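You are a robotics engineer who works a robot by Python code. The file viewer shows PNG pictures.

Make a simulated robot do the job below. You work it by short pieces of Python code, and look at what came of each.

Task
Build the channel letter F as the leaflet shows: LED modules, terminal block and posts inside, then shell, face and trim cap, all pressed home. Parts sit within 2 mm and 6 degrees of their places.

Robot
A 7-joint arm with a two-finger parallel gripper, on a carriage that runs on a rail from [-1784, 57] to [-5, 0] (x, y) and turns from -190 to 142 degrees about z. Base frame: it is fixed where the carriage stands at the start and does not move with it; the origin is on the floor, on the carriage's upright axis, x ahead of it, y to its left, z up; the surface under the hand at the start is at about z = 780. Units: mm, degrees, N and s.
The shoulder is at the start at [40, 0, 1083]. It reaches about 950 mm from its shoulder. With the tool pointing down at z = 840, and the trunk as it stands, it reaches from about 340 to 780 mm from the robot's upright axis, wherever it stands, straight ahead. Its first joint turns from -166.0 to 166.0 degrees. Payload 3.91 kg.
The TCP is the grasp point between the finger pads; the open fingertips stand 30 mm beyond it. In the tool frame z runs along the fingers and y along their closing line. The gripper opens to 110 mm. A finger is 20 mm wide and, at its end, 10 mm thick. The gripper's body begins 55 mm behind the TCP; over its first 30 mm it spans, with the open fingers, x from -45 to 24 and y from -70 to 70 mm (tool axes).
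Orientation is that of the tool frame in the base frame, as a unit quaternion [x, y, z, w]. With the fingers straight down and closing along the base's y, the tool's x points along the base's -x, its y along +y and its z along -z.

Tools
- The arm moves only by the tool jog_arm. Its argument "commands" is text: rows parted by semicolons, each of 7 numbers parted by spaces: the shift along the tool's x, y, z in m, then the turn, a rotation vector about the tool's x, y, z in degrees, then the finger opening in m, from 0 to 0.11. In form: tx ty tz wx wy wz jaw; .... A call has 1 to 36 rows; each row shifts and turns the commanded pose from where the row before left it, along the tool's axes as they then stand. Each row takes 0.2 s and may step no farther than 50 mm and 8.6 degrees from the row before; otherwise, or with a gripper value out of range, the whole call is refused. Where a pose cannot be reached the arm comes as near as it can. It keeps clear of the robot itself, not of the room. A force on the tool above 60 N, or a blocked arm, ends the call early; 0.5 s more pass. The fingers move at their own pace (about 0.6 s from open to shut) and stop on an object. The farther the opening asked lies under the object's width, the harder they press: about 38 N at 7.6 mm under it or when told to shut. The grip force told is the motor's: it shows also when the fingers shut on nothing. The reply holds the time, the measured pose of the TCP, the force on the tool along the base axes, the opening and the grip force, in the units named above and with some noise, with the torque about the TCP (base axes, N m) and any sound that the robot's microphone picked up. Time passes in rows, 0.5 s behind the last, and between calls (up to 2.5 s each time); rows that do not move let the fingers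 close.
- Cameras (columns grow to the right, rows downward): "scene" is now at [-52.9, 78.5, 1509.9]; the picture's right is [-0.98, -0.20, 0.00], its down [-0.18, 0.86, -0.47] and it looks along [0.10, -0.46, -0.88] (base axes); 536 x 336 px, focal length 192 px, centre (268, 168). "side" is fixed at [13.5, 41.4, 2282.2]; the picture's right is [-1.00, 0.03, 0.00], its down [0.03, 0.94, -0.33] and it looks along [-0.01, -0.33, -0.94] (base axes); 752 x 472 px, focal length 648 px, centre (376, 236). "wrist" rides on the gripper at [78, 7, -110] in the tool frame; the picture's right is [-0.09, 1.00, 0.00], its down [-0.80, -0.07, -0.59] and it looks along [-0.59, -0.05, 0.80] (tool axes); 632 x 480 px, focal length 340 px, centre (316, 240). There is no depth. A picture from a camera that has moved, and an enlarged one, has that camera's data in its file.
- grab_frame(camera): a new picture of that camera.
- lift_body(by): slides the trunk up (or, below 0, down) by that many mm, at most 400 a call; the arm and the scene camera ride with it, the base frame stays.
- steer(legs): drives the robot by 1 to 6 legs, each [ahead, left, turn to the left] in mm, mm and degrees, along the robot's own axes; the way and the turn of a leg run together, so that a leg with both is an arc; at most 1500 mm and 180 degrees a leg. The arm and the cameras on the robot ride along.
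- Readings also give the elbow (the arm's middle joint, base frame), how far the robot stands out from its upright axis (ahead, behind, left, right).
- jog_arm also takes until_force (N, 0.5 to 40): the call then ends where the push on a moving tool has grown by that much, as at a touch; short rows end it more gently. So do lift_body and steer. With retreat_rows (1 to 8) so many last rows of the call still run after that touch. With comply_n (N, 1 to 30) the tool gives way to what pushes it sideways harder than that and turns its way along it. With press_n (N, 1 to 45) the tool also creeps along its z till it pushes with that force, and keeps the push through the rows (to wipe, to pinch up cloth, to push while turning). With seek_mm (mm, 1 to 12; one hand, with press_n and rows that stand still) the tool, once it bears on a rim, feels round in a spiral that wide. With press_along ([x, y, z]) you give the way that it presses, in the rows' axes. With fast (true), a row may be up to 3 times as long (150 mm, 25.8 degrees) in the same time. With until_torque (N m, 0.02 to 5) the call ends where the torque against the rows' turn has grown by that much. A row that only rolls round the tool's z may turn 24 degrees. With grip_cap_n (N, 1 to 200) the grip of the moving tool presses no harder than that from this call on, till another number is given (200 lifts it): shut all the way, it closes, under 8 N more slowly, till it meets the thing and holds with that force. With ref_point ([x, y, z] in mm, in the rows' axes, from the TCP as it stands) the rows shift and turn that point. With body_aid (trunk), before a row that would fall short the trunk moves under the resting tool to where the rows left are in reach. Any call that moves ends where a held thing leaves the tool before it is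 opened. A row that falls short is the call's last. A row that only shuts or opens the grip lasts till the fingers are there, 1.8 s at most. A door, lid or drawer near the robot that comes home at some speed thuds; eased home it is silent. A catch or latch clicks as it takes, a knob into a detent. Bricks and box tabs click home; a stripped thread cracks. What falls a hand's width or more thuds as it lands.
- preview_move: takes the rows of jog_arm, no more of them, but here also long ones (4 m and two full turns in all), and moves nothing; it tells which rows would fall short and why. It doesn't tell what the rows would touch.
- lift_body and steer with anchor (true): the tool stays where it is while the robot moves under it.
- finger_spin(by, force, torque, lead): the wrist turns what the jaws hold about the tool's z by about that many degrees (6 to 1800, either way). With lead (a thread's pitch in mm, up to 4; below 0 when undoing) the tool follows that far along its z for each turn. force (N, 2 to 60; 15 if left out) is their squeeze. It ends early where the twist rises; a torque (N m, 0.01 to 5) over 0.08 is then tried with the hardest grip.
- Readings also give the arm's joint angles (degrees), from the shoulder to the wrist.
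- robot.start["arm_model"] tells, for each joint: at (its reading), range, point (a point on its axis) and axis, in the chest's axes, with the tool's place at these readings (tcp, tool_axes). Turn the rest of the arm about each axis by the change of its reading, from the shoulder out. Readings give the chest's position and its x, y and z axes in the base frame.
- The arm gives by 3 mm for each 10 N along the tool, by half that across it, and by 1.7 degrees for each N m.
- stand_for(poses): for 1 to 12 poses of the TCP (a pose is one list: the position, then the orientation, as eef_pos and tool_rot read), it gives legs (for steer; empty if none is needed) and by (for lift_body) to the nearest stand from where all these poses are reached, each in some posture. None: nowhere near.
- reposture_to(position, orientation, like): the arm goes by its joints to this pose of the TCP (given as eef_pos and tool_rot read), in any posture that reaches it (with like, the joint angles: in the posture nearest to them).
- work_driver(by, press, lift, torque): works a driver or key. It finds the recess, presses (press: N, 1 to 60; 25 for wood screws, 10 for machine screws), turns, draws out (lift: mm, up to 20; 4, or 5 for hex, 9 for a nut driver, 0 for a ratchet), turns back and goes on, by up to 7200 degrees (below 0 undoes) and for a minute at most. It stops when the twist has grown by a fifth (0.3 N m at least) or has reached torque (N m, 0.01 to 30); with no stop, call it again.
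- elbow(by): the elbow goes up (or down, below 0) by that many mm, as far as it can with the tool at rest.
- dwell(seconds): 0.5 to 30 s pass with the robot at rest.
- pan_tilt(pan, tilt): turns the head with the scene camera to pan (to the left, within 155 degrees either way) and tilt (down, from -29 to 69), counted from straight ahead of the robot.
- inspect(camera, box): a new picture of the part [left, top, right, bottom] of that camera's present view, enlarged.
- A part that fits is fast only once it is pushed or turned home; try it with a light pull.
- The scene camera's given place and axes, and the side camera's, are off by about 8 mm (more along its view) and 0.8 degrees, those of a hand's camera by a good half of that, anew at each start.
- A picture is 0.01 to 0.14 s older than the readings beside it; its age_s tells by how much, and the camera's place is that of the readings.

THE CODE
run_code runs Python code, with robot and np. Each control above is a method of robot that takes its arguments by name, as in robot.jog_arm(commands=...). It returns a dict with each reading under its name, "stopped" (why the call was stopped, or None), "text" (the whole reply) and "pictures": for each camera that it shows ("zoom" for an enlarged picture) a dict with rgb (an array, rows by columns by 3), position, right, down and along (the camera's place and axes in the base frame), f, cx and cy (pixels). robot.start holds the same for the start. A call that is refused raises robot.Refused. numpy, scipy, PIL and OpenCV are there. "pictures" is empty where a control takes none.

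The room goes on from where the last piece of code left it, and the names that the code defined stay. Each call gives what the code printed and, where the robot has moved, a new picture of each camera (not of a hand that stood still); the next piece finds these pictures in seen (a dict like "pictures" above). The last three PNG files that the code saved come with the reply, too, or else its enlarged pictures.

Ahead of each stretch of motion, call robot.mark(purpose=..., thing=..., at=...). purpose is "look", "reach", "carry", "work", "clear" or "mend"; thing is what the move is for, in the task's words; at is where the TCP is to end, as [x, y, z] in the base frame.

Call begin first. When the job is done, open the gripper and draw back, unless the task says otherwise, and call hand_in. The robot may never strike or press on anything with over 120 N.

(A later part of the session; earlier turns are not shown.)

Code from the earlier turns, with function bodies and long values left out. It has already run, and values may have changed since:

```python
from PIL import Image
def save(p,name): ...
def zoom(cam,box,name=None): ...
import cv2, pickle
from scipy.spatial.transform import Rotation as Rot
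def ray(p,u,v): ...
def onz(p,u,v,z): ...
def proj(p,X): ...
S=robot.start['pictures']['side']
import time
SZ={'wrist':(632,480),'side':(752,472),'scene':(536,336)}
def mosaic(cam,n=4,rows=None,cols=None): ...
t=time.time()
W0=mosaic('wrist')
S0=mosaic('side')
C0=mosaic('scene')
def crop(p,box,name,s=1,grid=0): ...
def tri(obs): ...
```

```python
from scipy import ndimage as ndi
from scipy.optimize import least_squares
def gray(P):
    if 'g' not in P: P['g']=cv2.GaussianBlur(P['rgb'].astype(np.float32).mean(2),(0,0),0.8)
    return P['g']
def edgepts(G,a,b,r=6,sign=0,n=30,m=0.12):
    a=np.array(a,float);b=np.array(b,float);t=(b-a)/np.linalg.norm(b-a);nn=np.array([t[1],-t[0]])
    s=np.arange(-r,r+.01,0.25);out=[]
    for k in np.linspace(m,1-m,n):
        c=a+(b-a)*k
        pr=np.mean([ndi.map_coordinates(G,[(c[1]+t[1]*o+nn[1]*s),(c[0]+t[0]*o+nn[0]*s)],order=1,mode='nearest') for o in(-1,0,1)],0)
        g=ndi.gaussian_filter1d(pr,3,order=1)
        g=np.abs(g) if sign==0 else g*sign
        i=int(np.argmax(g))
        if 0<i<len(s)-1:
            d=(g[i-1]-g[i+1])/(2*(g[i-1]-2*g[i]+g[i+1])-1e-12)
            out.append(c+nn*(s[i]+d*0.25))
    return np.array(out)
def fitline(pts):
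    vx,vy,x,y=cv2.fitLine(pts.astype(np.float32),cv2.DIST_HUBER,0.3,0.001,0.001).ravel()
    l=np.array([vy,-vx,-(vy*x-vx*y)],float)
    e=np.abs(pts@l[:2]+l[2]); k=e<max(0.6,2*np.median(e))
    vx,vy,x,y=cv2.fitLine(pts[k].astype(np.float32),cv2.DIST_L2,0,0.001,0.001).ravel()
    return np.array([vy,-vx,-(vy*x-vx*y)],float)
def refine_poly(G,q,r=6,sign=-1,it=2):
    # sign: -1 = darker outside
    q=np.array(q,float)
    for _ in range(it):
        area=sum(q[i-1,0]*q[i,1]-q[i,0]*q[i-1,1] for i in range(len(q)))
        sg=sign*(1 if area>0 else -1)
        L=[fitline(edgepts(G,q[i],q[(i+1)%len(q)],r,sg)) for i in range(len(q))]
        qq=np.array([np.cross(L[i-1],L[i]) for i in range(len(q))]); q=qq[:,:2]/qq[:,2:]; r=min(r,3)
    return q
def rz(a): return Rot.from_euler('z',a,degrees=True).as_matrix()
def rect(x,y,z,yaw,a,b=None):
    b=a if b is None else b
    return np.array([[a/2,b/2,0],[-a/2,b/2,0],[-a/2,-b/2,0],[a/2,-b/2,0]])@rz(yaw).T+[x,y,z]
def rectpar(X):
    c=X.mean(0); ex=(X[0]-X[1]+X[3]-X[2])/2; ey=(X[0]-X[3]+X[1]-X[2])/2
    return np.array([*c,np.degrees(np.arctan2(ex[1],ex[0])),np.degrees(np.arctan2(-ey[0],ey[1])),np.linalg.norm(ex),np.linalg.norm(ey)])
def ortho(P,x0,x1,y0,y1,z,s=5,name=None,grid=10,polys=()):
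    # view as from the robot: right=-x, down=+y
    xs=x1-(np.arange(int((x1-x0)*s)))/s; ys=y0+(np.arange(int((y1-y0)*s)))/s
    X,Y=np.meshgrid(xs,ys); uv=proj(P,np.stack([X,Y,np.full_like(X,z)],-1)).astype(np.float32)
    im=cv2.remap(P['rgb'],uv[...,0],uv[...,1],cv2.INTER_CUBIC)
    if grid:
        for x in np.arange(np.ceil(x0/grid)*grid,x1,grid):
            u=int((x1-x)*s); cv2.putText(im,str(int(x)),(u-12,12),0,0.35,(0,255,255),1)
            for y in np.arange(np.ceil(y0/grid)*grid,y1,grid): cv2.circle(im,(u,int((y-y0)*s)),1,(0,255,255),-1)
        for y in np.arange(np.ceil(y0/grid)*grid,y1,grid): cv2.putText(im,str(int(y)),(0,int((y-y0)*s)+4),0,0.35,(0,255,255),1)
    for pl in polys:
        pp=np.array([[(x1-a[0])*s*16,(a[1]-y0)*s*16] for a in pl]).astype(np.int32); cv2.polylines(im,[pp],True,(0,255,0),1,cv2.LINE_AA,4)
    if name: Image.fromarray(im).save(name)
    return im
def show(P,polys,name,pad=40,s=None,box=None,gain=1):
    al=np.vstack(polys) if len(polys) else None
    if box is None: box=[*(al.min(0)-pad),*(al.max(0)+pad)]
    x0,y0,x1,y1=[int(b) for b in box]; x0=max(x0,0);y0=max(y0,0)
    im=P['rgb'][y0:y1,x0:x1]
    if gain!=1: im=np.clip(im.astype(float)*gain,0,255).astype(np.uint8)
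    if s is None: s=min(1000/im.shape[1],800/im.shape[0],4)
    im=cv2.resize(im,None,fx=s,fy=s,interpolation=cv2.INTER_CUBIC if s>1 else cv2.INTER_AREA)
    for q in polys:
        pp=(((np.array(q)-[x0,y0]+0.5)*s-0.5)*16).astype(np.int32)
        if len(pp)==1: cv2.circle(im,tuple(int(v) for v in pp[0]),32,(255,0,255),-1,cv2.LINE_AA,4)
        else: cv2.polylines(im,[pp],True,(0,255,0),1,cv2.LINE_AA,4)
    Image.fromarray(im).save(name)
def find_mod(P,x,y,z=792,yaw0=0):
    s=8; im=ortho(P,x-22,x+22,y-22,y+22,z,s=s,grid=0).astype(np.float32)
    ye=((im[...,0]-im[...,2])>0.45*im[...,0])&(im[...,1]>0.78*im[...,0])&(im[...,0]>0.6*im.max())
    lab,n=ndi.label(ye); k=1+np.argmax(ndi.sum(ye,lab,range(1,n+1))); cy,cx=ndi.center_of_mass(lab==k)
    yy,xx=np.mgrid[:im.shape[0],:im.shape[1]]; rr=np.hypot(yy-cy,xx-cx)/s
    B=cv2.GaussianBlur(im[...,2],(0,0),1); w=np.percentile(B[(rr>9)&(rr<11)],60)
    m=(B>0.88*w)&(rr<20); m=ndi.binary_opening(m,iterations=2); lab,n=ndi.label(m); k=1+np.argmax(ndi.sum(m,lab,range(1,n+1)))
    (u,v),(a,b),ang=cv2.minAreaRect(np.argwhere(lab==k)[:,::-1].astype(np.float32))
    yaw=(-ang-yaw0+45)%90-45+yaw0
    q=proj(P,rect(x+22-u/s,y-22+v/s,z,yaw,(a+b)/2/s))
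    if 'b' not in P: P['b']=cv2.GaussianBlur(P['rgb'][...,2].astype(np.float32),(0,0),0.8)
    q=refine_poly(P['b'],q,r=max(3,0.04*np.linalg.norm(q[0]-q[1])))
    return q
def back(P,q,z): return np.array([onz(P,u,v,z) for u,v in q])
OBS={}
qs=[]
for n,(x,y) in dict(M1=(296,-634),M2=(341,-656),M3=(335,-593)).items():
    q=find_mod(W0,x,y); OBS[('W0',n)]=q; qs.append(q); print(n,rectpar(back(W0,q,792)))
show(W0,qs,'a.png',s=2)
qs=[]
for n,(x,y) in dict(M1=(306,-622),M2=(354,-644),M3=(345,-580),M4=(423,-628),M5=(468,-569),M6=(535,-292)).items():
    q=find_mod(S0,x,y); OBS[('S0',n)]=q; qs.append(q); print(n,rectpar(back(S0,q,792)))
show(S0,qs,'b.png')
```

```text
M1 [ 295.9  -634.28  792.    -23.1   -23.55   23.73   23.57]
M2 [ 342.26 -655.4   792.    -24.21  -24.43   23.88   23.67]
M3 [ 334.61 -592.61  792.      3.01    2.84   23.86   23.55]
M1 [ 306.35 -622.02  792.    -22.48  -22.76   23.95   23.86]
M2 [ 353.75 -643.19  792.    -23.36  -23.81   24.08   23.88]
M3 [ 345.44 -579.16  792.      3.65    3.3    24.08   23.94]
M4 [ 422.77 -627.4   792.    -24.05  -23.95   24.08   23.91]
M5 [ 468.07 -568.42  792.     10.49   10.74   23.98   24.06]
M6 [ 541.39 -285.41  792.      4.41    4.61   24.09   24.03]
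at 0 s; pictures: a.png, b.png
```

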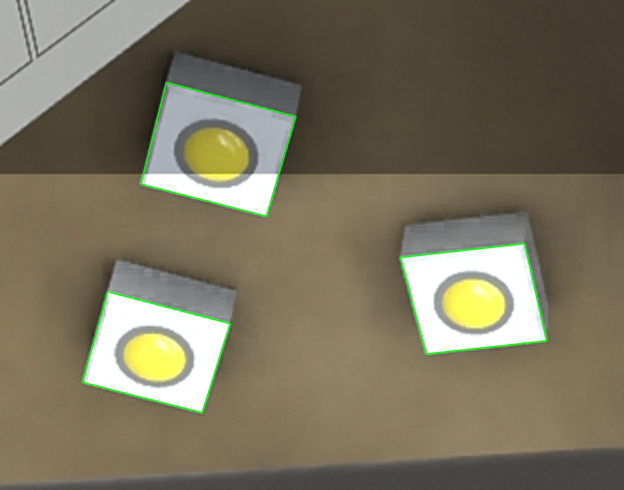

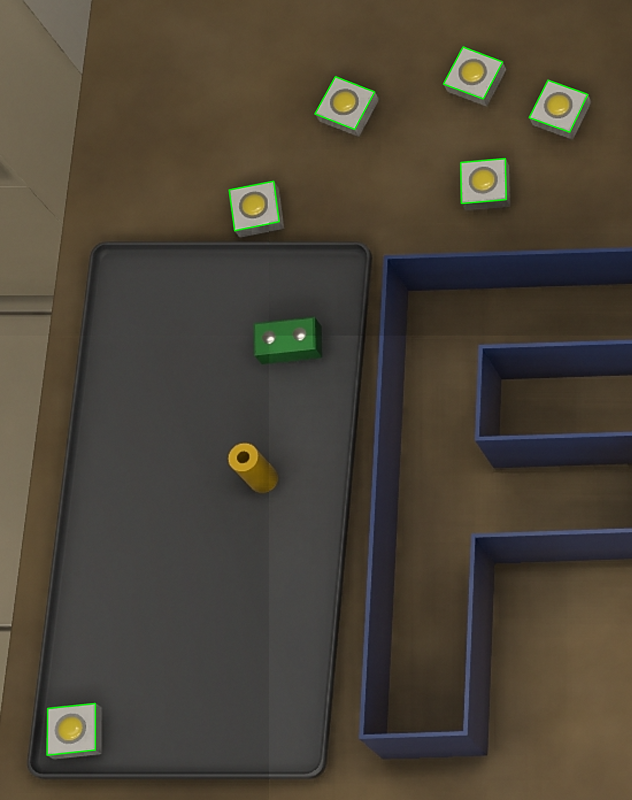

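```python
R0=np.diag([-1.,1,-1])
def RT(yaw,lean=0,roll=0): return rz(yaw)@R0@Rot.from_euler('YX',[lean,roll],degrees=True).as_matrix()
def quat(R): return list(Rot.from_matrix(R).as_quat())
def angs(R,yaw_near=-90):
    y,l,r=Rot.from_matrix(R0@R).as_euler('ZYX',degrees=True)
    return np.array([(-y-yaw_near+180)%360-180+yaw_near,l,r])
# state vector: x,y,z,yaw,lean,roll,jaw(mm)
CMD=np.array([93.0,-528.8,1082.3,0,0,0,110.])
LAST=robot.start
def meas(r=None):
    r=r or LAST
    return np.array([*r['eef_pos'],*angs(Rot.from_quat(r['tool_rot']).as_matrix(),CMD[3]),r['opening']])
def rows_from(states,start=None):
    prev=CMD if start is None else start; out=[]
    for s in states:
        Ra=RT(*prev[3:6]);Rb=RT(*s[3:6])
        t=Ra.T@(np.array(s[:3])-prev[:3])/1000; w=Rot.from_matrix(Ra.T@Rb).as_rotvec(degrees=True)
        out.append(' '.join('%.6f'%v for v in [*t,*w,min(max(s[6],0),110)/1000])); prev=np.array(s,float)
    return '; '.join(out)
def plan(wps,v=45,w=8,blend=40,ramp=2.0,start=None):
    P=[np.array(CMD if start is None else start,float)]+[np.array(a,float) for a in wps]
    dense=[P[0]]
    def line(a,b):
        for t in np.linspace(0,1,60)[1:]: dense.append(a+(b-a)*t)
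    for i in range(1,len(P)-1):
        la=np.linalg.norm(P[i][:3]-P[i-1][:3])+1e-9; lb=np.linalg.norm(P[i+1][:3]-P[i][:3])+1e-9
        bl=blend[i-1] if np.ndim(blend) else blend
        a=P[i]+(P[i-1]-P[i])*min(0.5,bl/la); b=P[i]+(P[i+1]-P[i])*min(0.5,bl/lb)
        line(dense[-1],a)
        for t in np.linspace(0,1,30)[1:]: dense.append((1-t)**2*a+2*t*(1-t)*P[i]+t*t*b)
    line(dense[-1],P[-1]); D=np.array(dense); d=np.diff(D,axis=0)
    c=np.r_[0,np.cumsum(np.maximum(np.linalg.norm(d[:,:3],axis=1)/v,np.linalg.norm(d[:,3:6],axis=1)/w)+1e-9)]
    n=1
    while True:
        k=np.arange(n)+0.5; sp=np.minimum(1,np.minimum(k+0.3,n-k+0.1)/ramp)
        if sp.sum()>=c[-1]: break
        n+=1
    s=np.cumsum(sp)/sp.sum()*c[-1]
    return np.array([np.interp(s,c,D[:,j]) for j in range(7)]).T
def rep(r):
    print('t',r['time_s'],'stop',r['stopped'],'| meas',meas(r),'| err',(meas(r)-CMD)[:6],'| F',r['contact_force'],'T',r['wrist_torque'],'grip',r['gripper_force'])
    known=('time_s','eef_pos','tool_rot','contact_force:','wrist_torque:','opening','gripper_force','elbow','robot x','stands out','chest','head pan','trunk travel')
    print('   ',' / '.join(l for l in r['text'].split('\n') if not l.startswith(known)))
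def run(states,**kw):
    global CMD,LAST
    r=robot.jog_arm(commands=rows_from(states),**kw); LAST=r; CMD=np.array(states[-1],float); rep(r); return r
def prev(states,start=None):
    r=robot.preview_move(commands=rows_from(states,start)); print(r['text']); return r
for n,s in dict(M3=(335,-593,813,-87,0),M1=(296,-634,813,-113,-10),M2=(342,-655,813,-114,0),M4=(411,-640,813,-114,0),M4l=(411,-640,813,-114,-8),M5=(458,-582,813,-80,0),M6=(533,-299,816,-86,0),T=(126,-302,830,-90,0),T0=(126,-302,830,0,0),Tp=(126,-285,880,-90,0),Th=(126,-302,930,-90,0),trim=(-420,-440,813,-163,0)).items():
    r=robot.stand_for(poses=[[*s[:3],*quat(RT(*s[3:]))]]); print(n,r['text'].replace('\n',' '))
st=plan([[250,-545,1030,-55,0,0,60],[335,-593,900,-87,0,0,40]],blend=100)
print(st); prev(st)
```

```text
M3 legs: [] by: 0.0
M1 legs: [] by: 0.0
M2 legs: [[0.0, 0.0, -30.0]] by: -100.0
M4 legs: None by: None
M4l legs: [[0.0, 0.0, -60.0]] by: -100.0
M5 legs: [[0.0, 0.0, -30.0]] by: -100.0
M6 legs: [] by: 0.0
T legs: [] by: 0.0
T0 legs: [] by: 0.0
Tp legs: [] by: 0.0
Th legs: [] by: 0.0
trim legs: [[-74.9, 2.4, 0.0]] by: 0.0
[[ 101.71 -529.7  1079.4    -3.05    0.      0.    107.22]
 [ 121.32 -531.72 1072.87   -9.92    0.      0.    100.98]
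 [ 143.1  -533.97 1065.61  -17.55    0.      0.     94.04]
 [ 164.89 -536.22 1058.35  -25.18    0.      0.     87.11]
 [ 186.64 -538.66 1050.6   -32.82    0.      0.     80.21]
 [ 208.26 -541.91 1040.76  -40.45    0.      0.     73.51]
 [ 229.71 -546.19 1028.24  -48.08    0.      0.     67.05]
 [ 250.94 -551.8  1012.32  -55.71    0.      0.     60.91]
 [ 271.89 -559.15  991.88  -63.34    0.      0.     55.17]
 [ 292.43 -568.96  965.1   -70.97    0.      0.     50.02]
 [ 312.7  -580.41  934.1   -78.61    0.      0.     45.25]
 [ 328.92 -589.57  909.3   -84.71    0.      0.     41.43]
 [ 335.   -593.    900.    -87.      0.      0.     40.  ]]
every row is in reach
at 0 s; pictures: scene, wrist, side
```

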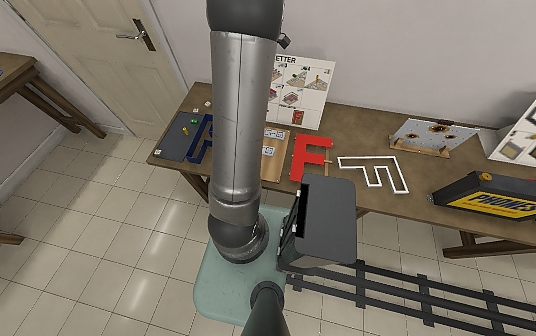

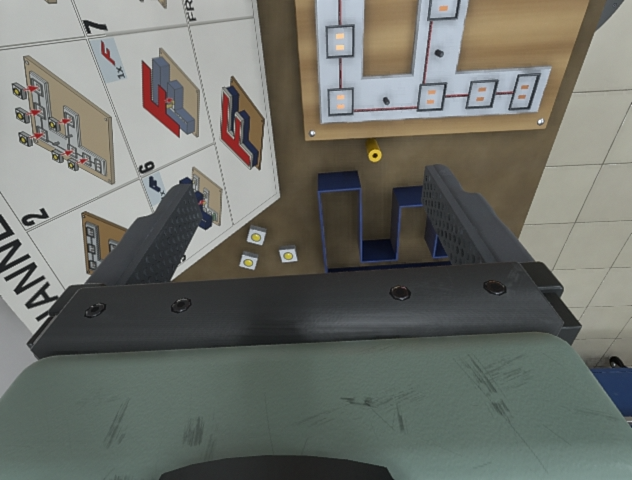

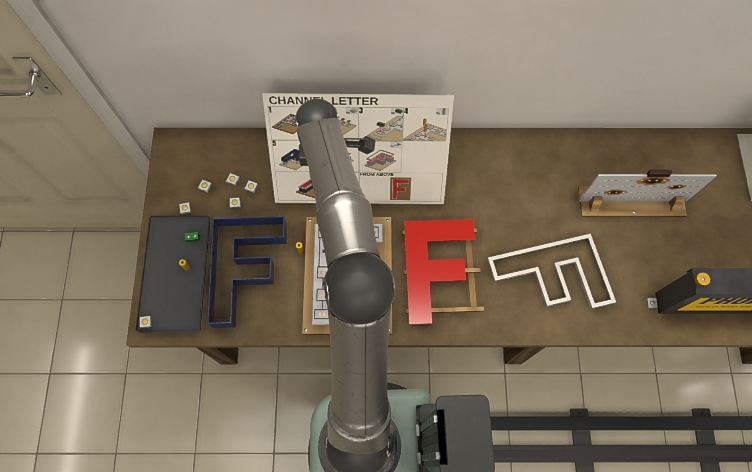

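```python
AM=robot.start['arm_model']
def fk(q,full=False):
    T=np.eye(4); pts=[]
    for i in range(7):
        ax=np.array(AM['axis'][i]);ax/=np.linalg.norm(ax);p=np.array(AM['point'][i])
        pts.append((T@[*p,1])[:3])
        R=Rot.from_rotvec(ax*np.radians(q[i]-AM['at'][i])).as_matrix(); M=np.eye(4);M[:3,:3]=R;M[:3,3]=p-R@p; T=T@M
    p=(T@[*AM['tcp'],1])[:3]; R=T[:3,:3]@np.array(AM['tool_axes']).T
    return (p,R,pts) if full else (p,R)
for q4 in (2,10,20,30,40,60,120,147):
    q=list(AM['at']);q[3]=q4; _,_,pts=fk(q,True); print(q4,np.linalg.norm(pts[5]-pts[1]))
def tip2tcp(x,y,z,yaw,lean=0,roll=0): return np.array([x,y,z])-30*RT(yaw,lean,roll)[:,2]
for n,(x,y,yaw) in dict(M1=(296,-634,-113),M2=(342,-655,-114),M3=(335,-593,-87),M4=(411,-640,-114),M5=(458,-582,-80),T=(126,-302,-90),S=(124,-349,-90)).items():
    for head in (0,-60):
        sh=rz(head)@[40,0,0]+[0,0,1083]
        print(n,head,[round(np.linalg.norm(np.array([x,y,784])-235*RT(yaw,l)[:,2]-sh)) for l in (0,-5,-10,-15,-20)])
for l in (0,-8,-12,-15):
    prev([[*tip2tcp(411,-640,784,-114,l),-114,l,0,40]])
prev([[*tip2tcp(342,-655,784,-114,0),-114,0,0,40]])
prev([[*tip2tcp(458,-582,784,-80,0),-80,0,0,40]])
Image.fromarray(np.zeros((8,8,3),np.uint8)).save('a.png')
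```

```text
2 741.2665164521234
10 743.8249781734895
20 741.9308976040427
30 734.3943618789787
40 721.2728563742013
60 678.7172011568313
120 435.7271184395473
147 283.19284893205315
M1 0 [687, 673, 659, 646, 634]
M1 -60 [663, 650, 637, 625, 614]
M2 0 [724, 711, 698, 686, 676]
M2 -60 [702, 689, 678, 667, 657]
M3 0 [665, 647, 629, 611, 595]
M3 -60 [644, 626, 609, 592, 576]
M4 0 [743, 731, 720, 709, 700]
M4 -60 [723, 713, 702, 693, 685]
M5 0 [719, 701, 683, 666, 650]
M5 -60 [704, 686, 669, 652, 637]
T 0 [320, 301, 283, 266, 250]
T -60 [295, 276, 259, 243, 229]
S 0 [365, 345, 327, 309, 292]
S -60 [337, 318, 300, 283, 268]
every row is in reach
every row is in reach
every row is in reach
every row is in reach
every row is in reach
every row is in reach
at 0 s; pictures: scene, wrist, side, a.png
```

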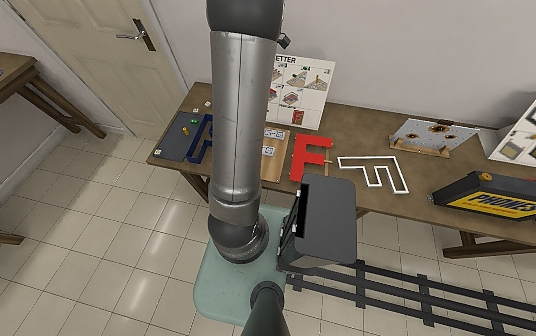

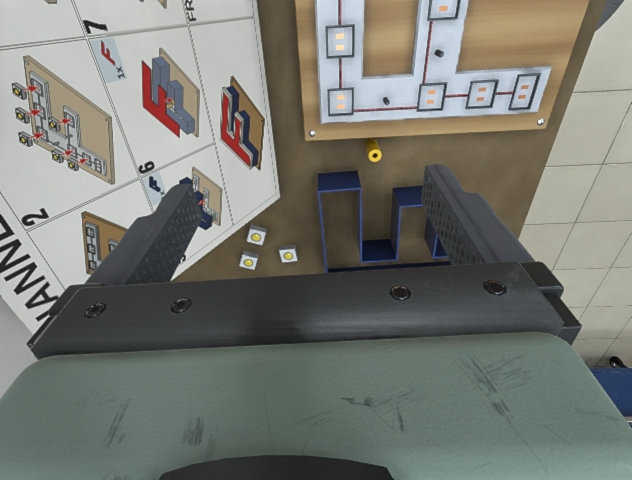

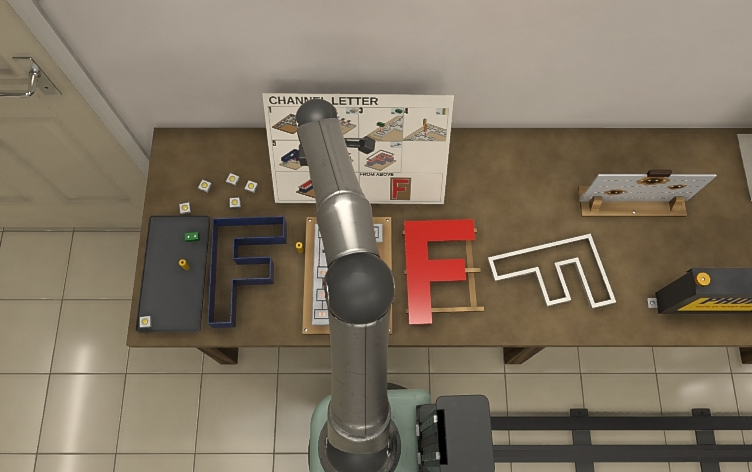

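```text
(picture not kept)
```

```python
robot.mark(purpose='reach',thing='LED module',at=[335,-593,815])
st=plan([[250,-545,1030,-55,0,0,60],[335,-592,875,-87,0,0,40]],blend=100)
r=run(st)
print(r['text'])
```

```text
t 3.1 stop None | meas [ 336.7  -591.9   875.5   -87.08    0.08    0.08   40.7 ] | err [ 1.7   0.1   0.5  -0.08  0.08  0.08] | F [0.3, -0.7, -0.2] T [0.0, 0.0, 0.02] grip 0.0
    joint angles: [63.1, 58.1, -0.5, 66.0, 0.5, 56.0, 23.4] / joints allow a turn about the tool's z of: [170.0, -220.0]
time_s: 3.1
eef_pos: [336.7, -591.9, 875.5]
tool_rot: [0.689, 0.725, 0.0, -0.001]
contact_force: [0.3, -0.7, -0.2]
wrist_torque: [0.0, 0.0, 0.02]
opening: 40.7
gripper_force: 0.0
joint angles: [63.1, 58.1, -0.5, 66.0, 0.5, 56.0, 23.4]
elbow: [194.4, -307.3, 1249.6]
joints allow a turn about the tool's z of: [170.0, -220.0]
trunk travel left (down, up): [-528.0, 62.0]
robot x, y, heading: [-0.2, -2.7, 0.1]
stands out: [394.0, 1997.0, 220.0, 648.0]
chest position: [-0.3, 0.1, 1082.8]
chest axes: [[1.0, 0.0, 0.0], [0.0, 1.0, -0.0001], [0.0, 0.0001, 1.0]]
head pan, tilt: [-78.3, 61.9]
at 3 s; pictures: scene, wrist, side
```

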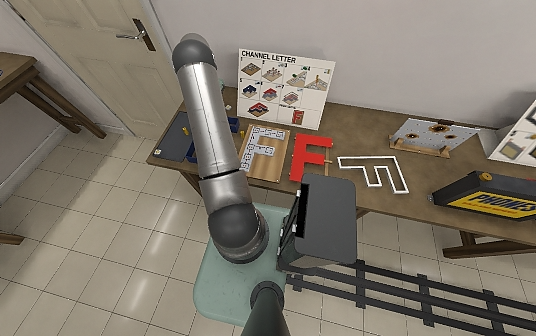

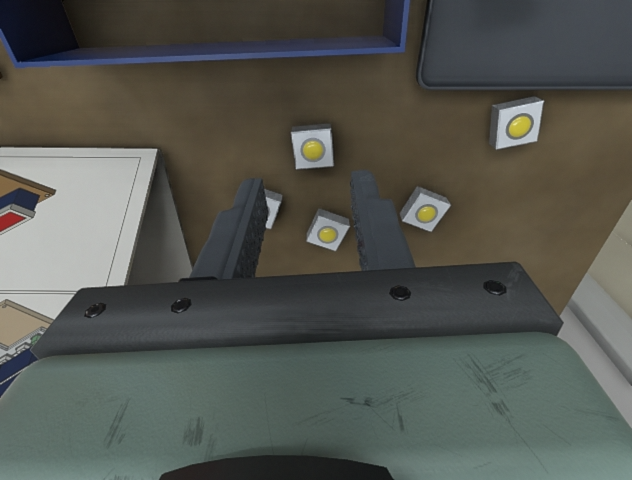

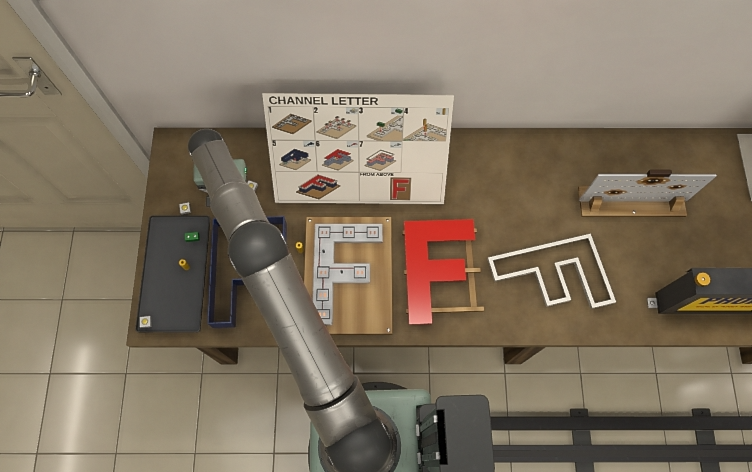

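```python
def equalize(P,cam,n=4):
    w,h=SZ[cam]; im=P['rgb'].astype(np.float32); ok=[(j,i) for j in range(n) for i in range(n) if im[j*h:(j+1)*h,i*w:(i+1)*w].any()]
    A=[];b=[]
    for k,(j,i) in enumerate(ok):
        for (dj,di) in((0,1),(1,0)):
            if (j+dj,i+di) in ok:
                if di: a_,b_=im[j*h:(j+1)*h,(i+1)*w-2],im[j*h:(j+1)*h,(i+1)*w+1]
                else: a_,b_=im[(j+1)*h-2,i*w:(i+1)*w],im[(j+1)*h+1,i*w:(i+1)*w]
                row=np.zeros(len(ok));row[k]=1;row[ok.index((j+dj,i+di))]=-1;A.append(row);b.append(np.median(np.log((b_.mean(1)+1)/(a_.mean(1)+1))))
    A.append(np.ones(len(ok)));b.append(0)
    g=np.exp(np.linalg.lstsq(np.array(A),np.array(b),rcond=None)[0])
    for k,(j,i) in enumerate(ok): im[j*h:(j+1)*h,i*w:(i+1)*w]*=g[k]
    P['rgb']=np.clip(im,0,255).astype(np.uint8); P.pop('g',None);P.pop('b',None); return P
FR={}
def snap(name,cam='wrist',rows=(0,1,2),cols=None):
    P=equalize(mosaic(cam,4,rows,cols),cam); P['cmd']=CMD.copy(); P['meas']=meas(); P['cam']=cam; P['q']=LAST['joint angles']; FR[name]=P; return P
for n,P,c in(('W0',W0,'wrist'),('S0',S0,'side'),('C0',C0,'scene')):
    equalize(P,c); P['cam']=c; FR[n]=P
W0['cmd']=np.array([93.0,-528.8,1082.3,0,0,0,110.]); W0['meas']=np.array([93.0,-529.3,1082.7,0,0,0,109.8])
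W1=snap('W1'); S1=snap('S1','side')
print(r['pictures']['wrist']['position'],seen['wrist']['position'],W1['position'])
def camR(P):
    M=np.array([P['right'],P['down'],P['along']]).T; u,_,vt=np.linalg.svd(M); return u@vt
MR=R0.T@camR(W0)
for P in (W0,W1):
    Rt=camR(P)@MR.T; print(angs(Rt),Rt.T@(P['position']-P['meas'][:3]))
crop(S1,[1030,360,1830,830],'a.png',1.7)
crop(S1,[1180,840,1600,1360],'b.png',1.8)
qs=[]
for n,(x,y,a) in dict(M2=(342,-655,0),M3=(335,-593,0),M4=(411,-640,0),M5=(458,-582,0)).items():
    q=find_mod(W1,x,y); OBS[('W1',n)]=q; qs.append(q); print(n,rectpar(back(W1,q,792)))
show(W1,qs,'c.png')
```

```text
Traceback (most recent call last):
  File "code12", line 22, in <module>
    print(r['pictures']['wrist']['position'],seen['wrist']['position'],W1['position'])
          ~~~~~~~~~~~~~^^^^^^^^^
KeyError: 'wrist'
at 3 s; pictures: 109_zoom.png, 110_zoom.png, 111_zoom.png
```

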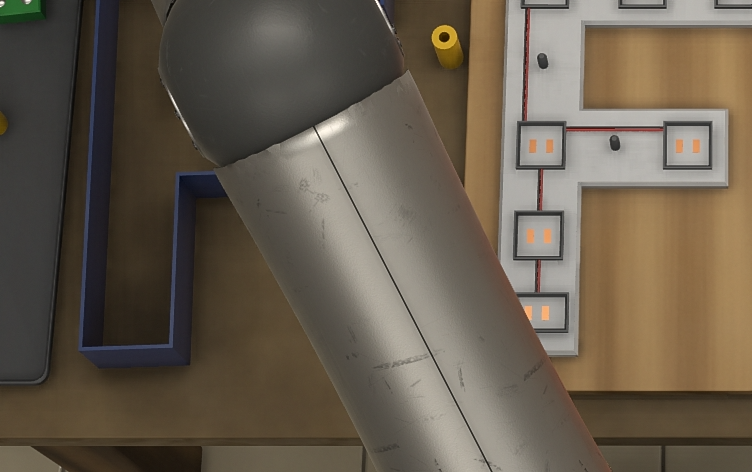

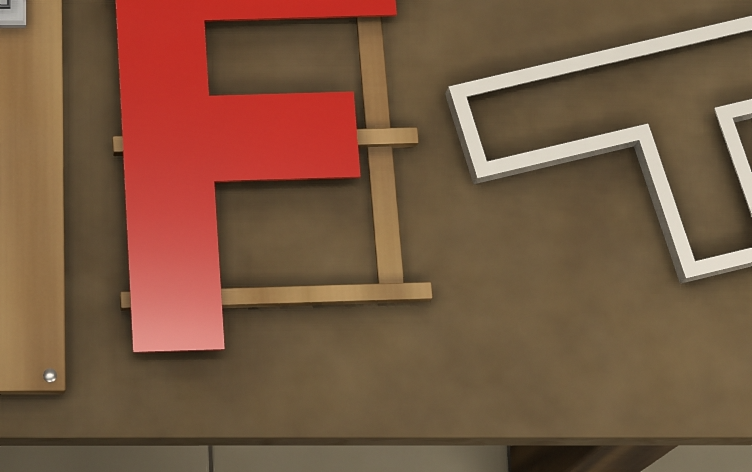

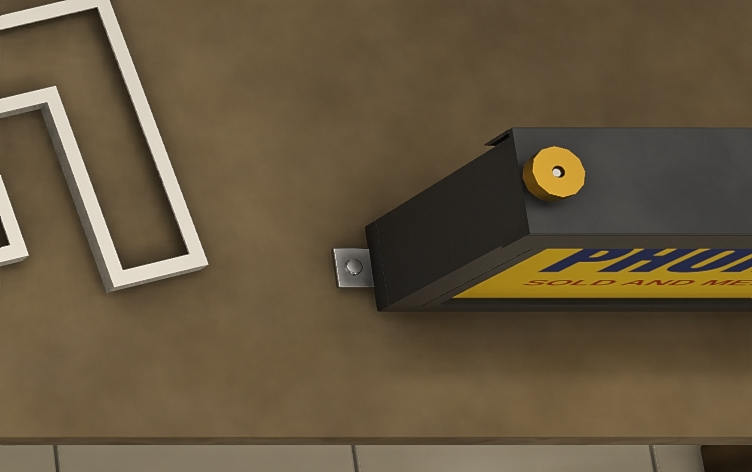

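```python
print(seen['wrist']['position'],W1['position'])
def camR(P):
    M=np.array([P['right'],P['down'],P['along']]).T; u,_,vt=np.linalg.svd(M); return u@vt
MR=R0.T@camR(W0)
for P in (W0,W1):
    Rt=camR(P)@MR.T; print(angs(Rt),Rt.T@(P['position']-P['meas'][:3]))
print(fk(W1['q'])[0]+LAST['chest position'])
crop(S1,[1030,360,1830,830],'a.png',1.7)
crop(S1,[1180,840,1600,1360],'b.png',1.8)
qs=[]
for n,(x,y,a) in dict(M2=(342,-655,0),M3=(335,-593,0),M4=(411,-640,0),M5=(458,-582,0)).items():
    q=find_mod(W1,x,y); OBS[('W1',n)]=q; qs.append(q); print(n,rectpar(back(W1,q,792)))
show(W1,qs,'c.png')
```

```text
[ 340.8 -512.3  984.7] [ 340.8 -512.3  984.7]
[0. 0. 0.] [  77.7    7.5 -108.9]
[-86.99   0.18   0.07] [  79.61    8.14 -108.97]
[ 336.14 -591.32  875.99]
M2 [ 343.62 -648.67  792.    -24.24  -24.1    22.92   22.92]
M3 [ 335.97 -587.51  792.      2.97    3.02   22.9    22.91]
M4 [ 409.27 -634.01  792.    -24.42  -24.14   22.92   22.92]
M5 [ 452.54 -578.    792.     10.34   10.51   22.91   22.92]
at 3 s; pictures: a.png, b.png, c.png
```

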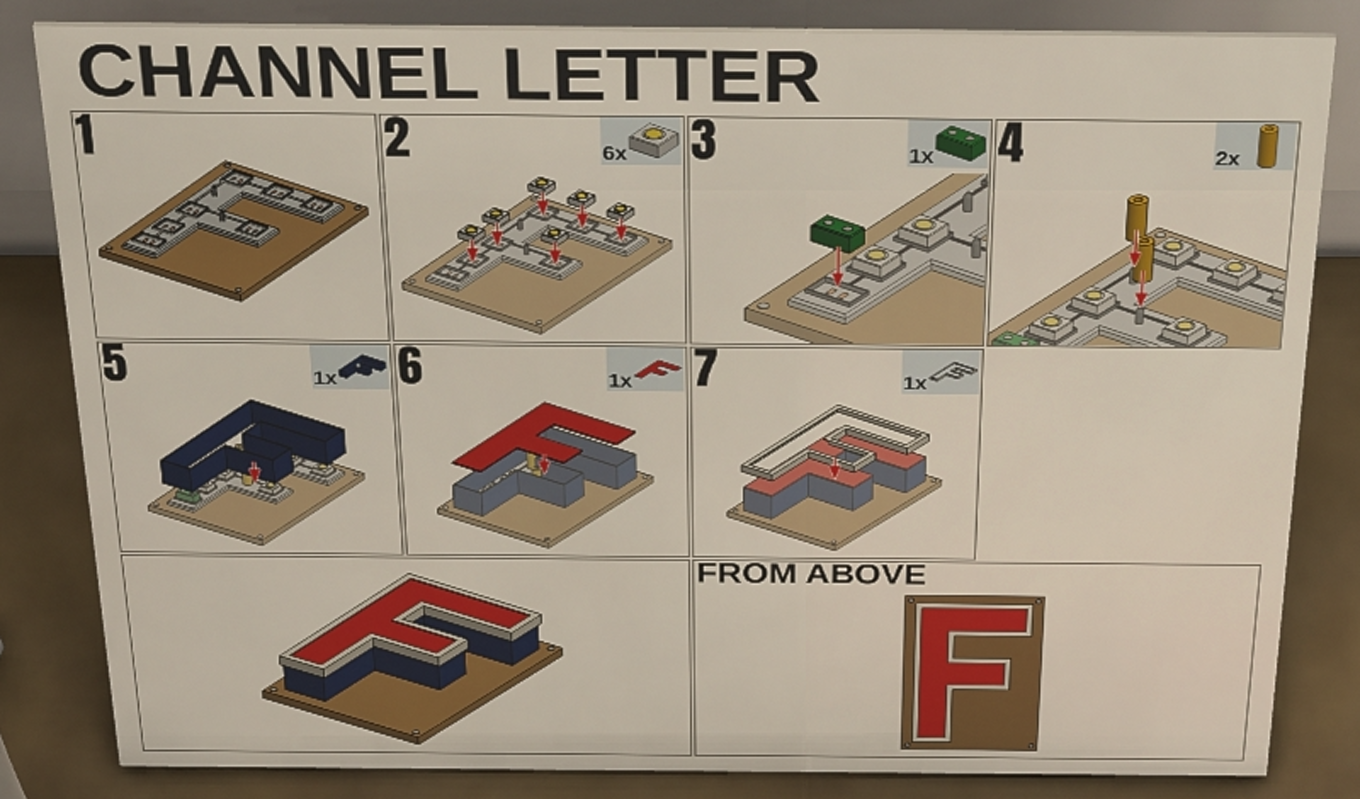

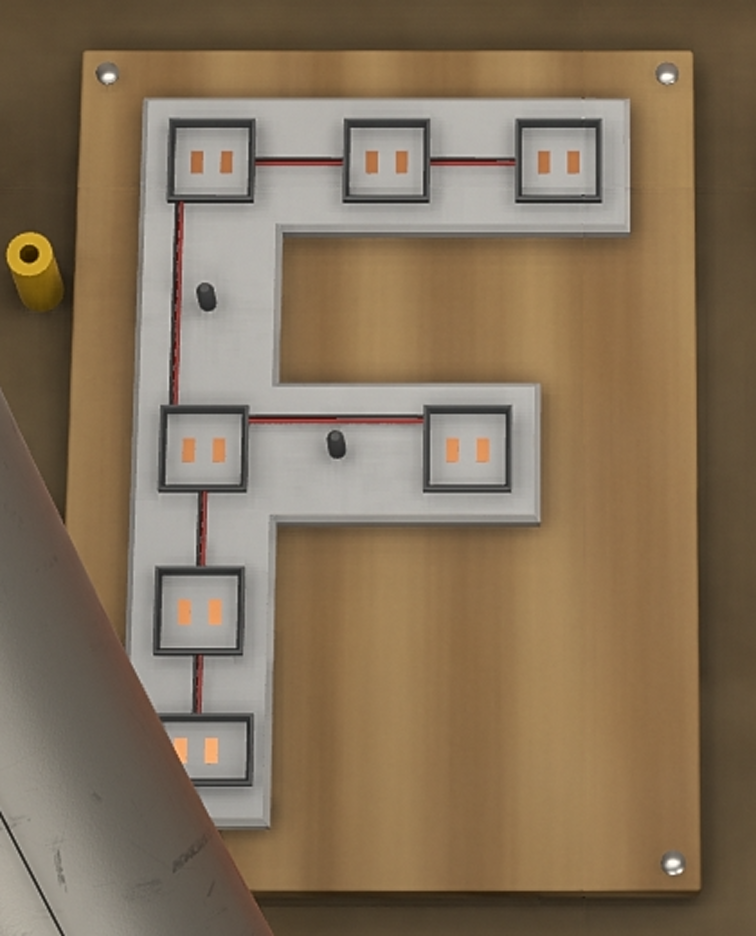

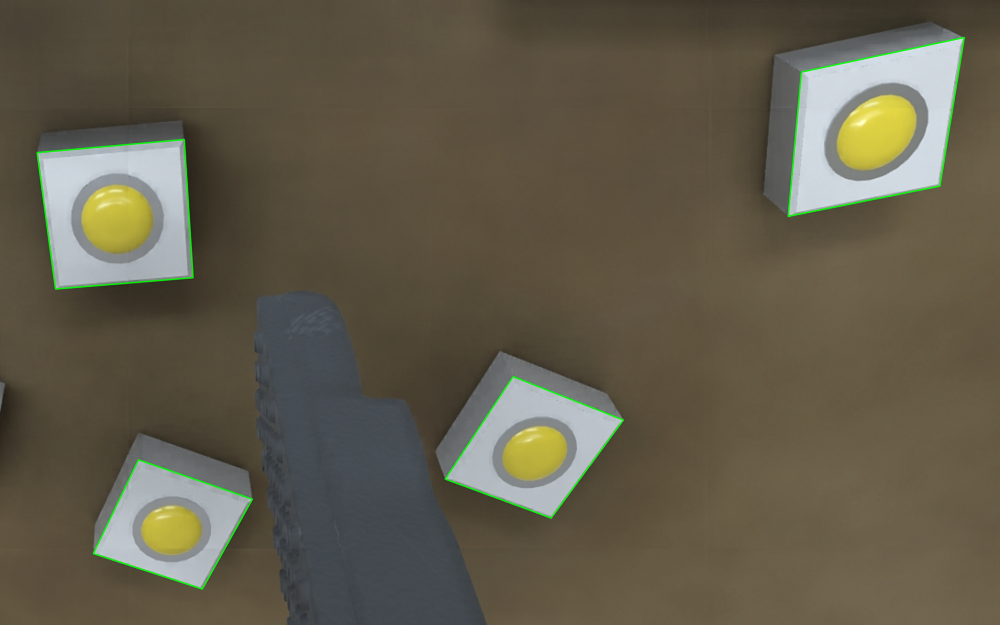

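```python
def tiles(items,name,half=60,s=5,gain=1,ncol=2,step=20):
    out=[]
    for P,u,v in items:
        u=int(round(u));v=int(round(v))
        im=cv2.getRectSubPix(P['rgb'],(2*half+1,2*half+1),(u,v))
        im=cv2.resize(np.clip(im.astype(float)*gain,0,255).astype(np.uint8),None,fx=s,fy=s,interpolation=cv2.INTER_CUBIC)
        for x in range((u-half)//step*step+step,u+half,step):
            X=int((x-u+half+0.5)*s); cv2.putText(im,str(x),(X-15,12),0,0.4,(0,255,255),1)
            for y in range((v-half)//step*step+step,v+half,step): cv2.circle(im,(X,int((y-v+half+0.5)*s)),1,(0,255,255),-1)
        for y in range((v-half)//step*step+step,v+half,step): cv2.putText(im,str(y),(0,int((y-v+half+0.5)*s)+4),0,0.4,(0,255,255),1)
        out.append(im)
    while len(out)%ncol: out.append(out[0]*0)
    Image.fromarray(np.vstack([np.hstack(out[i:i+ncol]) for i in range(0,len(out),ncol)])).save(name)
tiles([(W0,760,800),(W0,1730,740),(W1,1020,780),(W1,1450,760)],'a.png',half=100,s=3,gain=1.6)
tiles([(W1,380,1240),(W1,724,1220),(W1,1600,1170),(W1,1978,1150)],'b.png',half=60,s=3,gain=2)
```

```text
at 3 s; pictures: a.png, b.png
```

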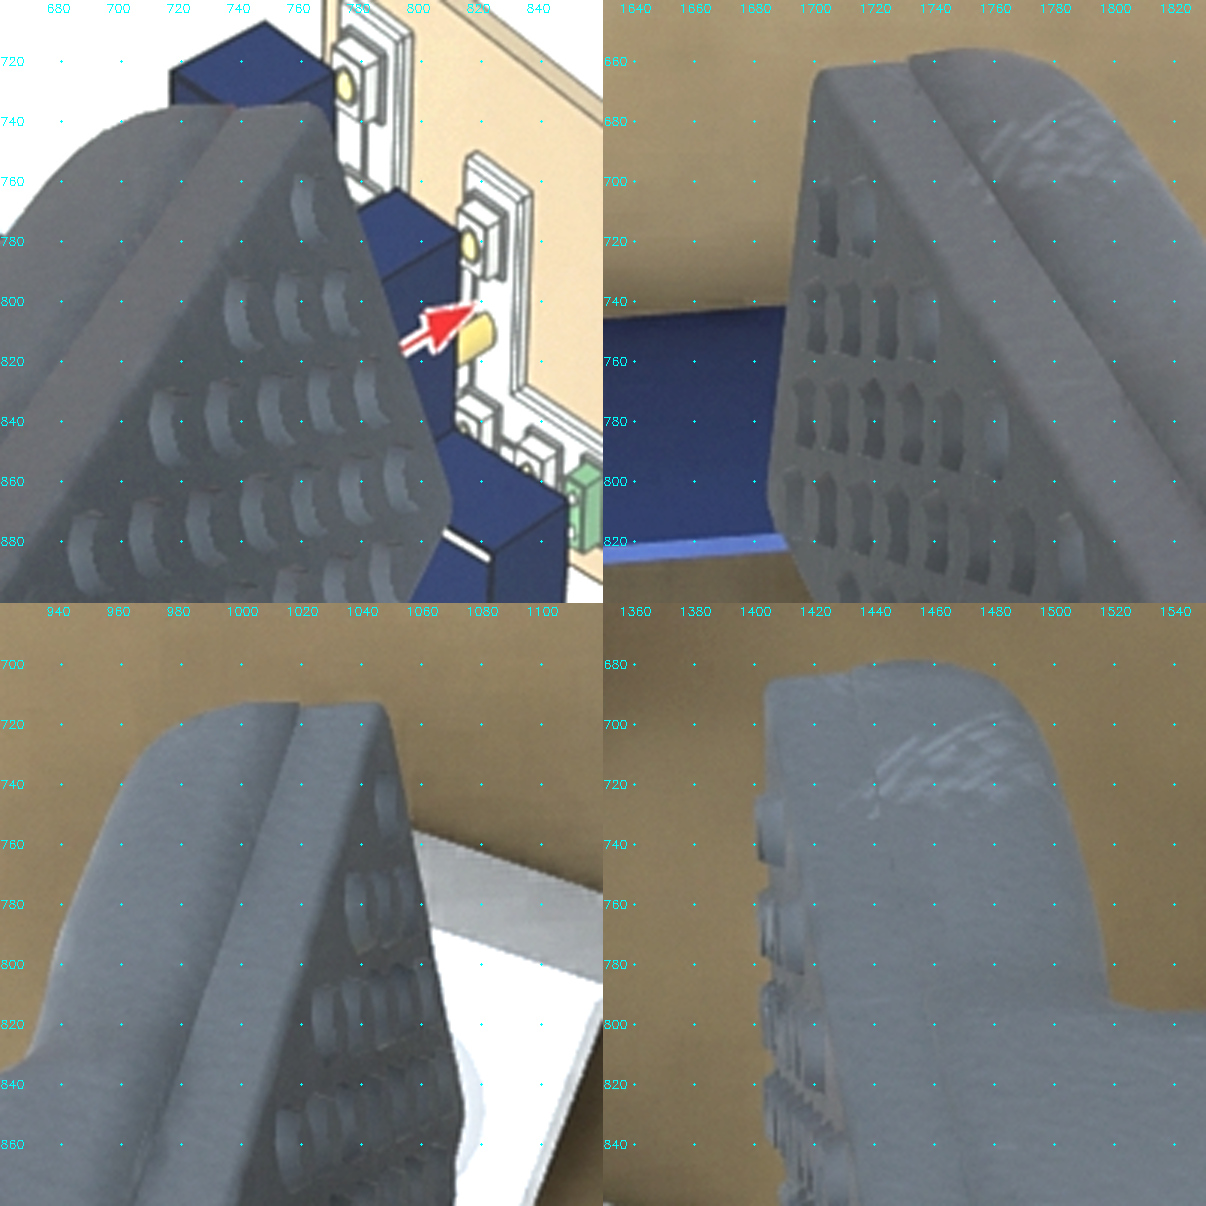

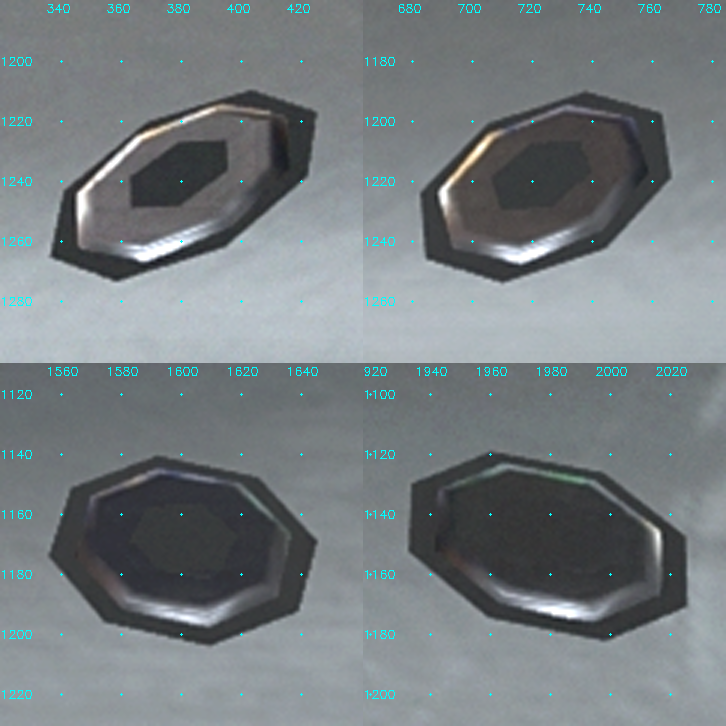

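```python
def find_pads(P,zguess=792):
    im=P['rgb'].astype(np.float32); s=cv2.GaussianBlur((im[...,0]-im[...,2])/(im.sum(2)+20),(0,0),0.8)
    lab,n=ndi.label(s>0.09); out=[]
    for k,sl in enumerate(ndi.find_objects(lab)):
        m=lab[sl]==k+1; A=m.sum()
        if A<30 or A>20000: continue
        if sl[0].start<4 or sl[1].start<4 or sl[1].stop>im.shape[1]-4: continue
        pts=np.argwhere(m)[:,::-1]+[sl[1].start,sl[0].start]
        hull=cv2.convexHull(pts.astype(np.float32))[:,0]; X=back(P,hull,zguess)
        (cx,cy),(a,b),_=cv2.minAreaRect(X[:,:2].astype(np.float32)); a,b=sorted((a,b))
        if not(3<a<5.8 and 6.8<b<10 and -40<cx<170 and -540<cy<-270): continue
        s2=(slice(sl[0].start-4,sl[0].stop+4),slice(sl[1].start-4,sl[1].stop+4))
        d=(im[s2][...,0]-im[s2][...,2]); lo=np.median(np.r_[d[0],d[-1]]); hi=np.median(d[lab[s2]==k+1]); wgt=np.clip(((d-lo)/(hi-lo)-0.15)/0.7,0,1)*ndi.binary_dilation(lab[s2]==k+1,iterations=3)
        v,u=ndi.center_of_mass(wgt); out.append((u+s2[1].start,v+s2[0].start,cx,cy,a,b))
    return np.array(out)
SOCK0=dict(A=(117.4,-504.1),B=(59.4,-501.3),C=(1.5,-498.5),D=(122.2,-403.6),E=(36,-399.5),F=(124,-349),T=(126,-302.5))
PADS={}
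def reg_pads(name,off=(0,0),z=795,skip=()):
    for u,v,x,y,a,b in find_pads(FR[name],z):
        x-=off[0];y-=off[1]
        k=min(SOCK0,key=lambda k:np.hypot(SOCK0[k][0]-x,SOCK0[k][1]-y)); i=int(x>SOCK0[k][0])
        if k in skip or np.hypot(SOCK0[k][0]-x,SOCK0[k][1]-y)>11: continue
        PADS[(name,k,i)]=np.array([u,v]); print(name,k,i,np.array([u,v,x,y,a,b]))
reg_pads('W0'); reg_pads('S1',(9,11))
FING=[(110,-1,1,766.5,733.5),(110,-1,-1,811.5,868),(110,1,1,1700,663.5),(110,1,-1,1684,810),(40.4,-1,1,1047,712),(40.4,-1,-1,1075,849),(40.4,1,1,1403,685.5)]
SCR=[(381,1241.3),(724.3,1221.7),(1600.5,1172),(1978.5,1150.5)]
TN=np.array([78.3,7.3,-109.6])
def mkcam(P,pos,R):
    Q=dict(P); Q.update(position=pos,right=R[:,0],down=R[:,1],along=R[:,2]); return Q
def rv(a): return Rot.from_rotvec(np.radians(a)).as_matrix()
def toolpose(n,V):
    P=FR[n]; Rt=camR(P)@MR.T; p=0.5*(P['position']-Rt@TN+P['meas'][:3]); d=V.get('f'+n,np.zeros(6))
    return p+d[:3],rv(d[3:])@Rt
def cam(n,V=None):
    V=V or SOL; P=FR[n]
    if P['cam']=='wrist':
        p,Rt=toolpose(n,V); return mkcam(P,p+Rt@(TN+V['m'][:3]),Rt@rv(V['m'][3:])@MR)
    d=V[P['cam']]; return mkcam(P,P['position']+d[:3],rv(d[3:])@camR(P))
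def toolcam(P,V=None):
    V=V or SOL; return mkcam(P,TN+V['m'][:3],rv(V['m'][3:])@MR)
SOL=dict(m=np.zeros(6),side=np.zeros(6),scene=np.zeros(6),fing=np.array([0.5,9.7,0]),scr=np.array([24,-65,25,45.]),zm=np.array([786.,23.9,2]),plate=np.array([792.,-2.7,5]))
for n,a in dict(M1=(296,-634,-23),M2=(342,-655,-24),M3=(335,-593,3),M4=(411,-640,-24),M5=(458,-582,10),M6=(533,-299,4)).items(): SOL[n]=np.array(a,float)
for k,a in SOCK0.items(): SOL['s'+k]=np.array(a,float)
PTS={}; EXTRA=[]
def resid(V):
    cams={n:cam(n,V) for n in USE}; R={}
    for (n,m),q in OBS.items():
        X=rect(V[m][0],V[m][1],V['zm'][0]+(V['zm'][2] if m=='M6' else 0),V[m][2],V['zm'][1]); e=proj(cams[n],X)-q
        R[(n,m)]=np.r_[(e-e.mean(0)).ravel()/0.5,e.mean(0)/0.3]
    for (n,k,i),q in PADS.items():
        X=np.r_[V['s'+k],V['plate'][0]]+rz(V['plate'][1])@[(2*i-1)*V['plate'][2],0,0]; R[(n,k,i)]=(proj(cams[n],X)-q)/0.2
    for (n,k),(u,v,sg) in PTS.items(): R[(n,k)]=(proj(cams[n],V['p'+k])-[u,v])/sg
    tc=toolcam(W0,V); f=V['fing']
    R['fing']=np.concatenate([proj(tc,[sx*f[1],sy*((w+(f[2] if w<100 else 0))/2+f[0]),29.8])-[u,v] for w,sy,sx,u,v in FING])/1.0
    s=V['scr']; R['scr']=np.concatenate([proj(tc,[s[0],y,s[1]])-uv for y,uv in zip((-s[3],-s[2],s[2],s[3]),SCR)])/0.7
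    R['prior']=np.r_[V['m'][:3]/4,V['m'][3:]/0.4,V['side'][:3]/10,V['side'][3:]/0.8,V['scene'][:3]/10,V['scene'][3:]/0.8,(f[0]-0.5)/0.3,f[2]/0.4,(s[0]-24)/5,(V['zm'][1]-24)/0.3,(V['zm'][2]-2)/2]
    for n in USE:
        if 'f'+n in V: R['f'+n]=np.r_[V['f'+n][:3]/0.4,V['f'+n][3:]/0.08]
    for i,fn in enumerate(EXTRA): R['x%d'%i]=np.atleast_1d(fn(V))
    return R
def solve(verbose=True):
    global SOL,USE
    USE=sorted({k[0] for k in [*OBS,*PADS,*PTS]})
    for n in USE:
        if FR[n]['cam']=='wrist': SOL.setdefault('f'+n,np.zeros(6))
    keys=list(SOL); ix=np.r_[0,np.cumsum([len(SOL[k]) for k in keys])]
    un=lambda x:{k:x[ix[i]:ix[i+1]] for i,k in enumerate(keys)}
    o=least_squares(lambda x:np.concatenate(list(resid(un(x)).values())),np.concatenate([SOL[k] for k in keys]),loss='soft_l1',f_scale=2,x_scale='jac',max_nfev=60)
    SOL=un(o.x); sd=un(np.sqrt(np.diag(np.linalg.pinv(o.jac.T@o.jac))))
    print('rms',np.sqrt(np.mean(o.fun**2)))
    for k in keys:
        if verbose is True or (verbose and k in verbose): print(k,SOL[k],'+-',sd[k])
    for k,e in resid(SOL).items():
        if np.abs(e).max()>2.5: print('big',k,e)
solve()
```

```text
W0 E 1 [1773.6    33.07   41.05 -400.47    4.      7.96]
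W0 B 0 [1359.61  143.95   55.1  -501.12    3.85    7.79]
W0 B 1 [1360.1   188.9    65.09 -501.47    3.86    7.68]
W0 T 0 [2098.66  348.48  121.16 -302.95    3.81    8.  ]
W0 F 0 [1928.46  357.77  119.41 -348.63    3.95    7.9 ]
W0 D 0 [1726.89  368.78  117.34 -403.18    4.01    7.92]
W0 T 1 [2087.61  386.91  131.1  -303.26    3.94    7.95]
W0 A 0 [1361.94  388.67  113.51 -503.37    3.84    7.52]
W0 F 1 [1920.07  395.86  129.31 -348.96    3.97    7.91]
W0 D 1 [1721.65  406.51  127.26 -403.55    4.01    7.91]
W0 A 1 [1362.38  425.78  123.46 -503.56    4.03    7.6 ]
S1 A 1 [1288.98  929.59  118.97 -503.18    3.65    8.45]
S1 A 0 [1305.35  929.66  108.94 -502.88    4.26    8.43]
S1 B 1 [1386.15  929.58   59.96 -501.41    3.65    8.43]
S1 B 0 [1402.64  929.53   49.92 -501.11    4.26    8.42]
S1 C 1 [1481.72  929.62    1.86 -499.66    4.26    8.4 ]
S1 C 0 [1498.09  929.61   -8.18 -499.36    3.65    8.4 ]
S1 D 0 [1284.38 1089.64  121.94 -402.03    4.17    8.13]
S1 D 0 [1301.17 1089.63  111.81 -401.72    4.17    8.13]
S1 E 0 [1430.94 1089.57   34.99 -399.41    4.17    8.07]
S1 F 0 [1281.98 1179.58  123.53 -346.99    4.71    9.11]
S1 F 0 [1299.   1179.53  113.52 -346.69    4.71    9.1 ]
rms 5.42881393668263
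m [ 1.03  3.71 -9.44  0.19  0.3  -0.37] +- [0.49 0.23 0.66 0.06 0.11 0.06]
side [ -2.91 -10.96   2.9    0.05   0.15  -0.02] +- [4.21 5.92 3.57 0.22 0.14 0.09]
scene [ 0. -0.  0.  0. -0. -0.] +- [10.  10.  10.   0.8  0.8  0.8]
fing [0.8  9.7  0.46] +- [0.24 0.08 0.32]
scr [ 23.79 -64.84  25.    45.55] +- [0.67 0.76 0.28 0.5 ]
zm [790.83  24.11   1.91] +- [0.88 0.06 1.98]
plate [800.74  -1.71   4.99] +- [1.04 0.2  0.02]
M1 [ 299.79 -633.06  -22.75] +- [0.39 0.49 0.3 ]
M2 [ 347.29 -654.3   -23.77] +- [0.42 0.53 0.17]
M3 [ 338.86 -590.06    3.38] +- [0.4  0.47 0.15]
M4 [ 416.32 -638.38  -23.96] +- [0.5  0.55 0.17]
M5 [ 461.62 -579.22   10.71] +- [0.58 0.54 0.15]
M6 [ 534.57 -295.45    4.5 ] +- [1.14 0.93 0.5 ]
sA [ 115.66 -500.48] +- [0.45 0.42]
sB [  56.76 -498.7 ] +- [0.48 0.44]
sC [  -1.3  -497.01] +- [0.57 0.49]
sD [ 118.73 -399.66] +- [0.5  0.52]
sE [  31.93 -397.02] +- [0.55 0.56]
sF [ 120.39 -344.76] +- [0.54 0.62]
sT [ 121.81 -298.83] +- [0.58 0.72]
fW0 [-0.04 -0.07 -0.09 -0.02  0.03  0.01] +- [0.39 0.36 0.37 0.07 0.07 0.06]
fW1 [ 0.05  0.09  0.08 -0.   -0.04 -0.03] +- [0.39 0.36 0.37 0.07 0.07 0.07]
big ('S1', 'E', 0) [81.57  0.05]
at 3 s; pictures: none, as the robot has not moved
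```

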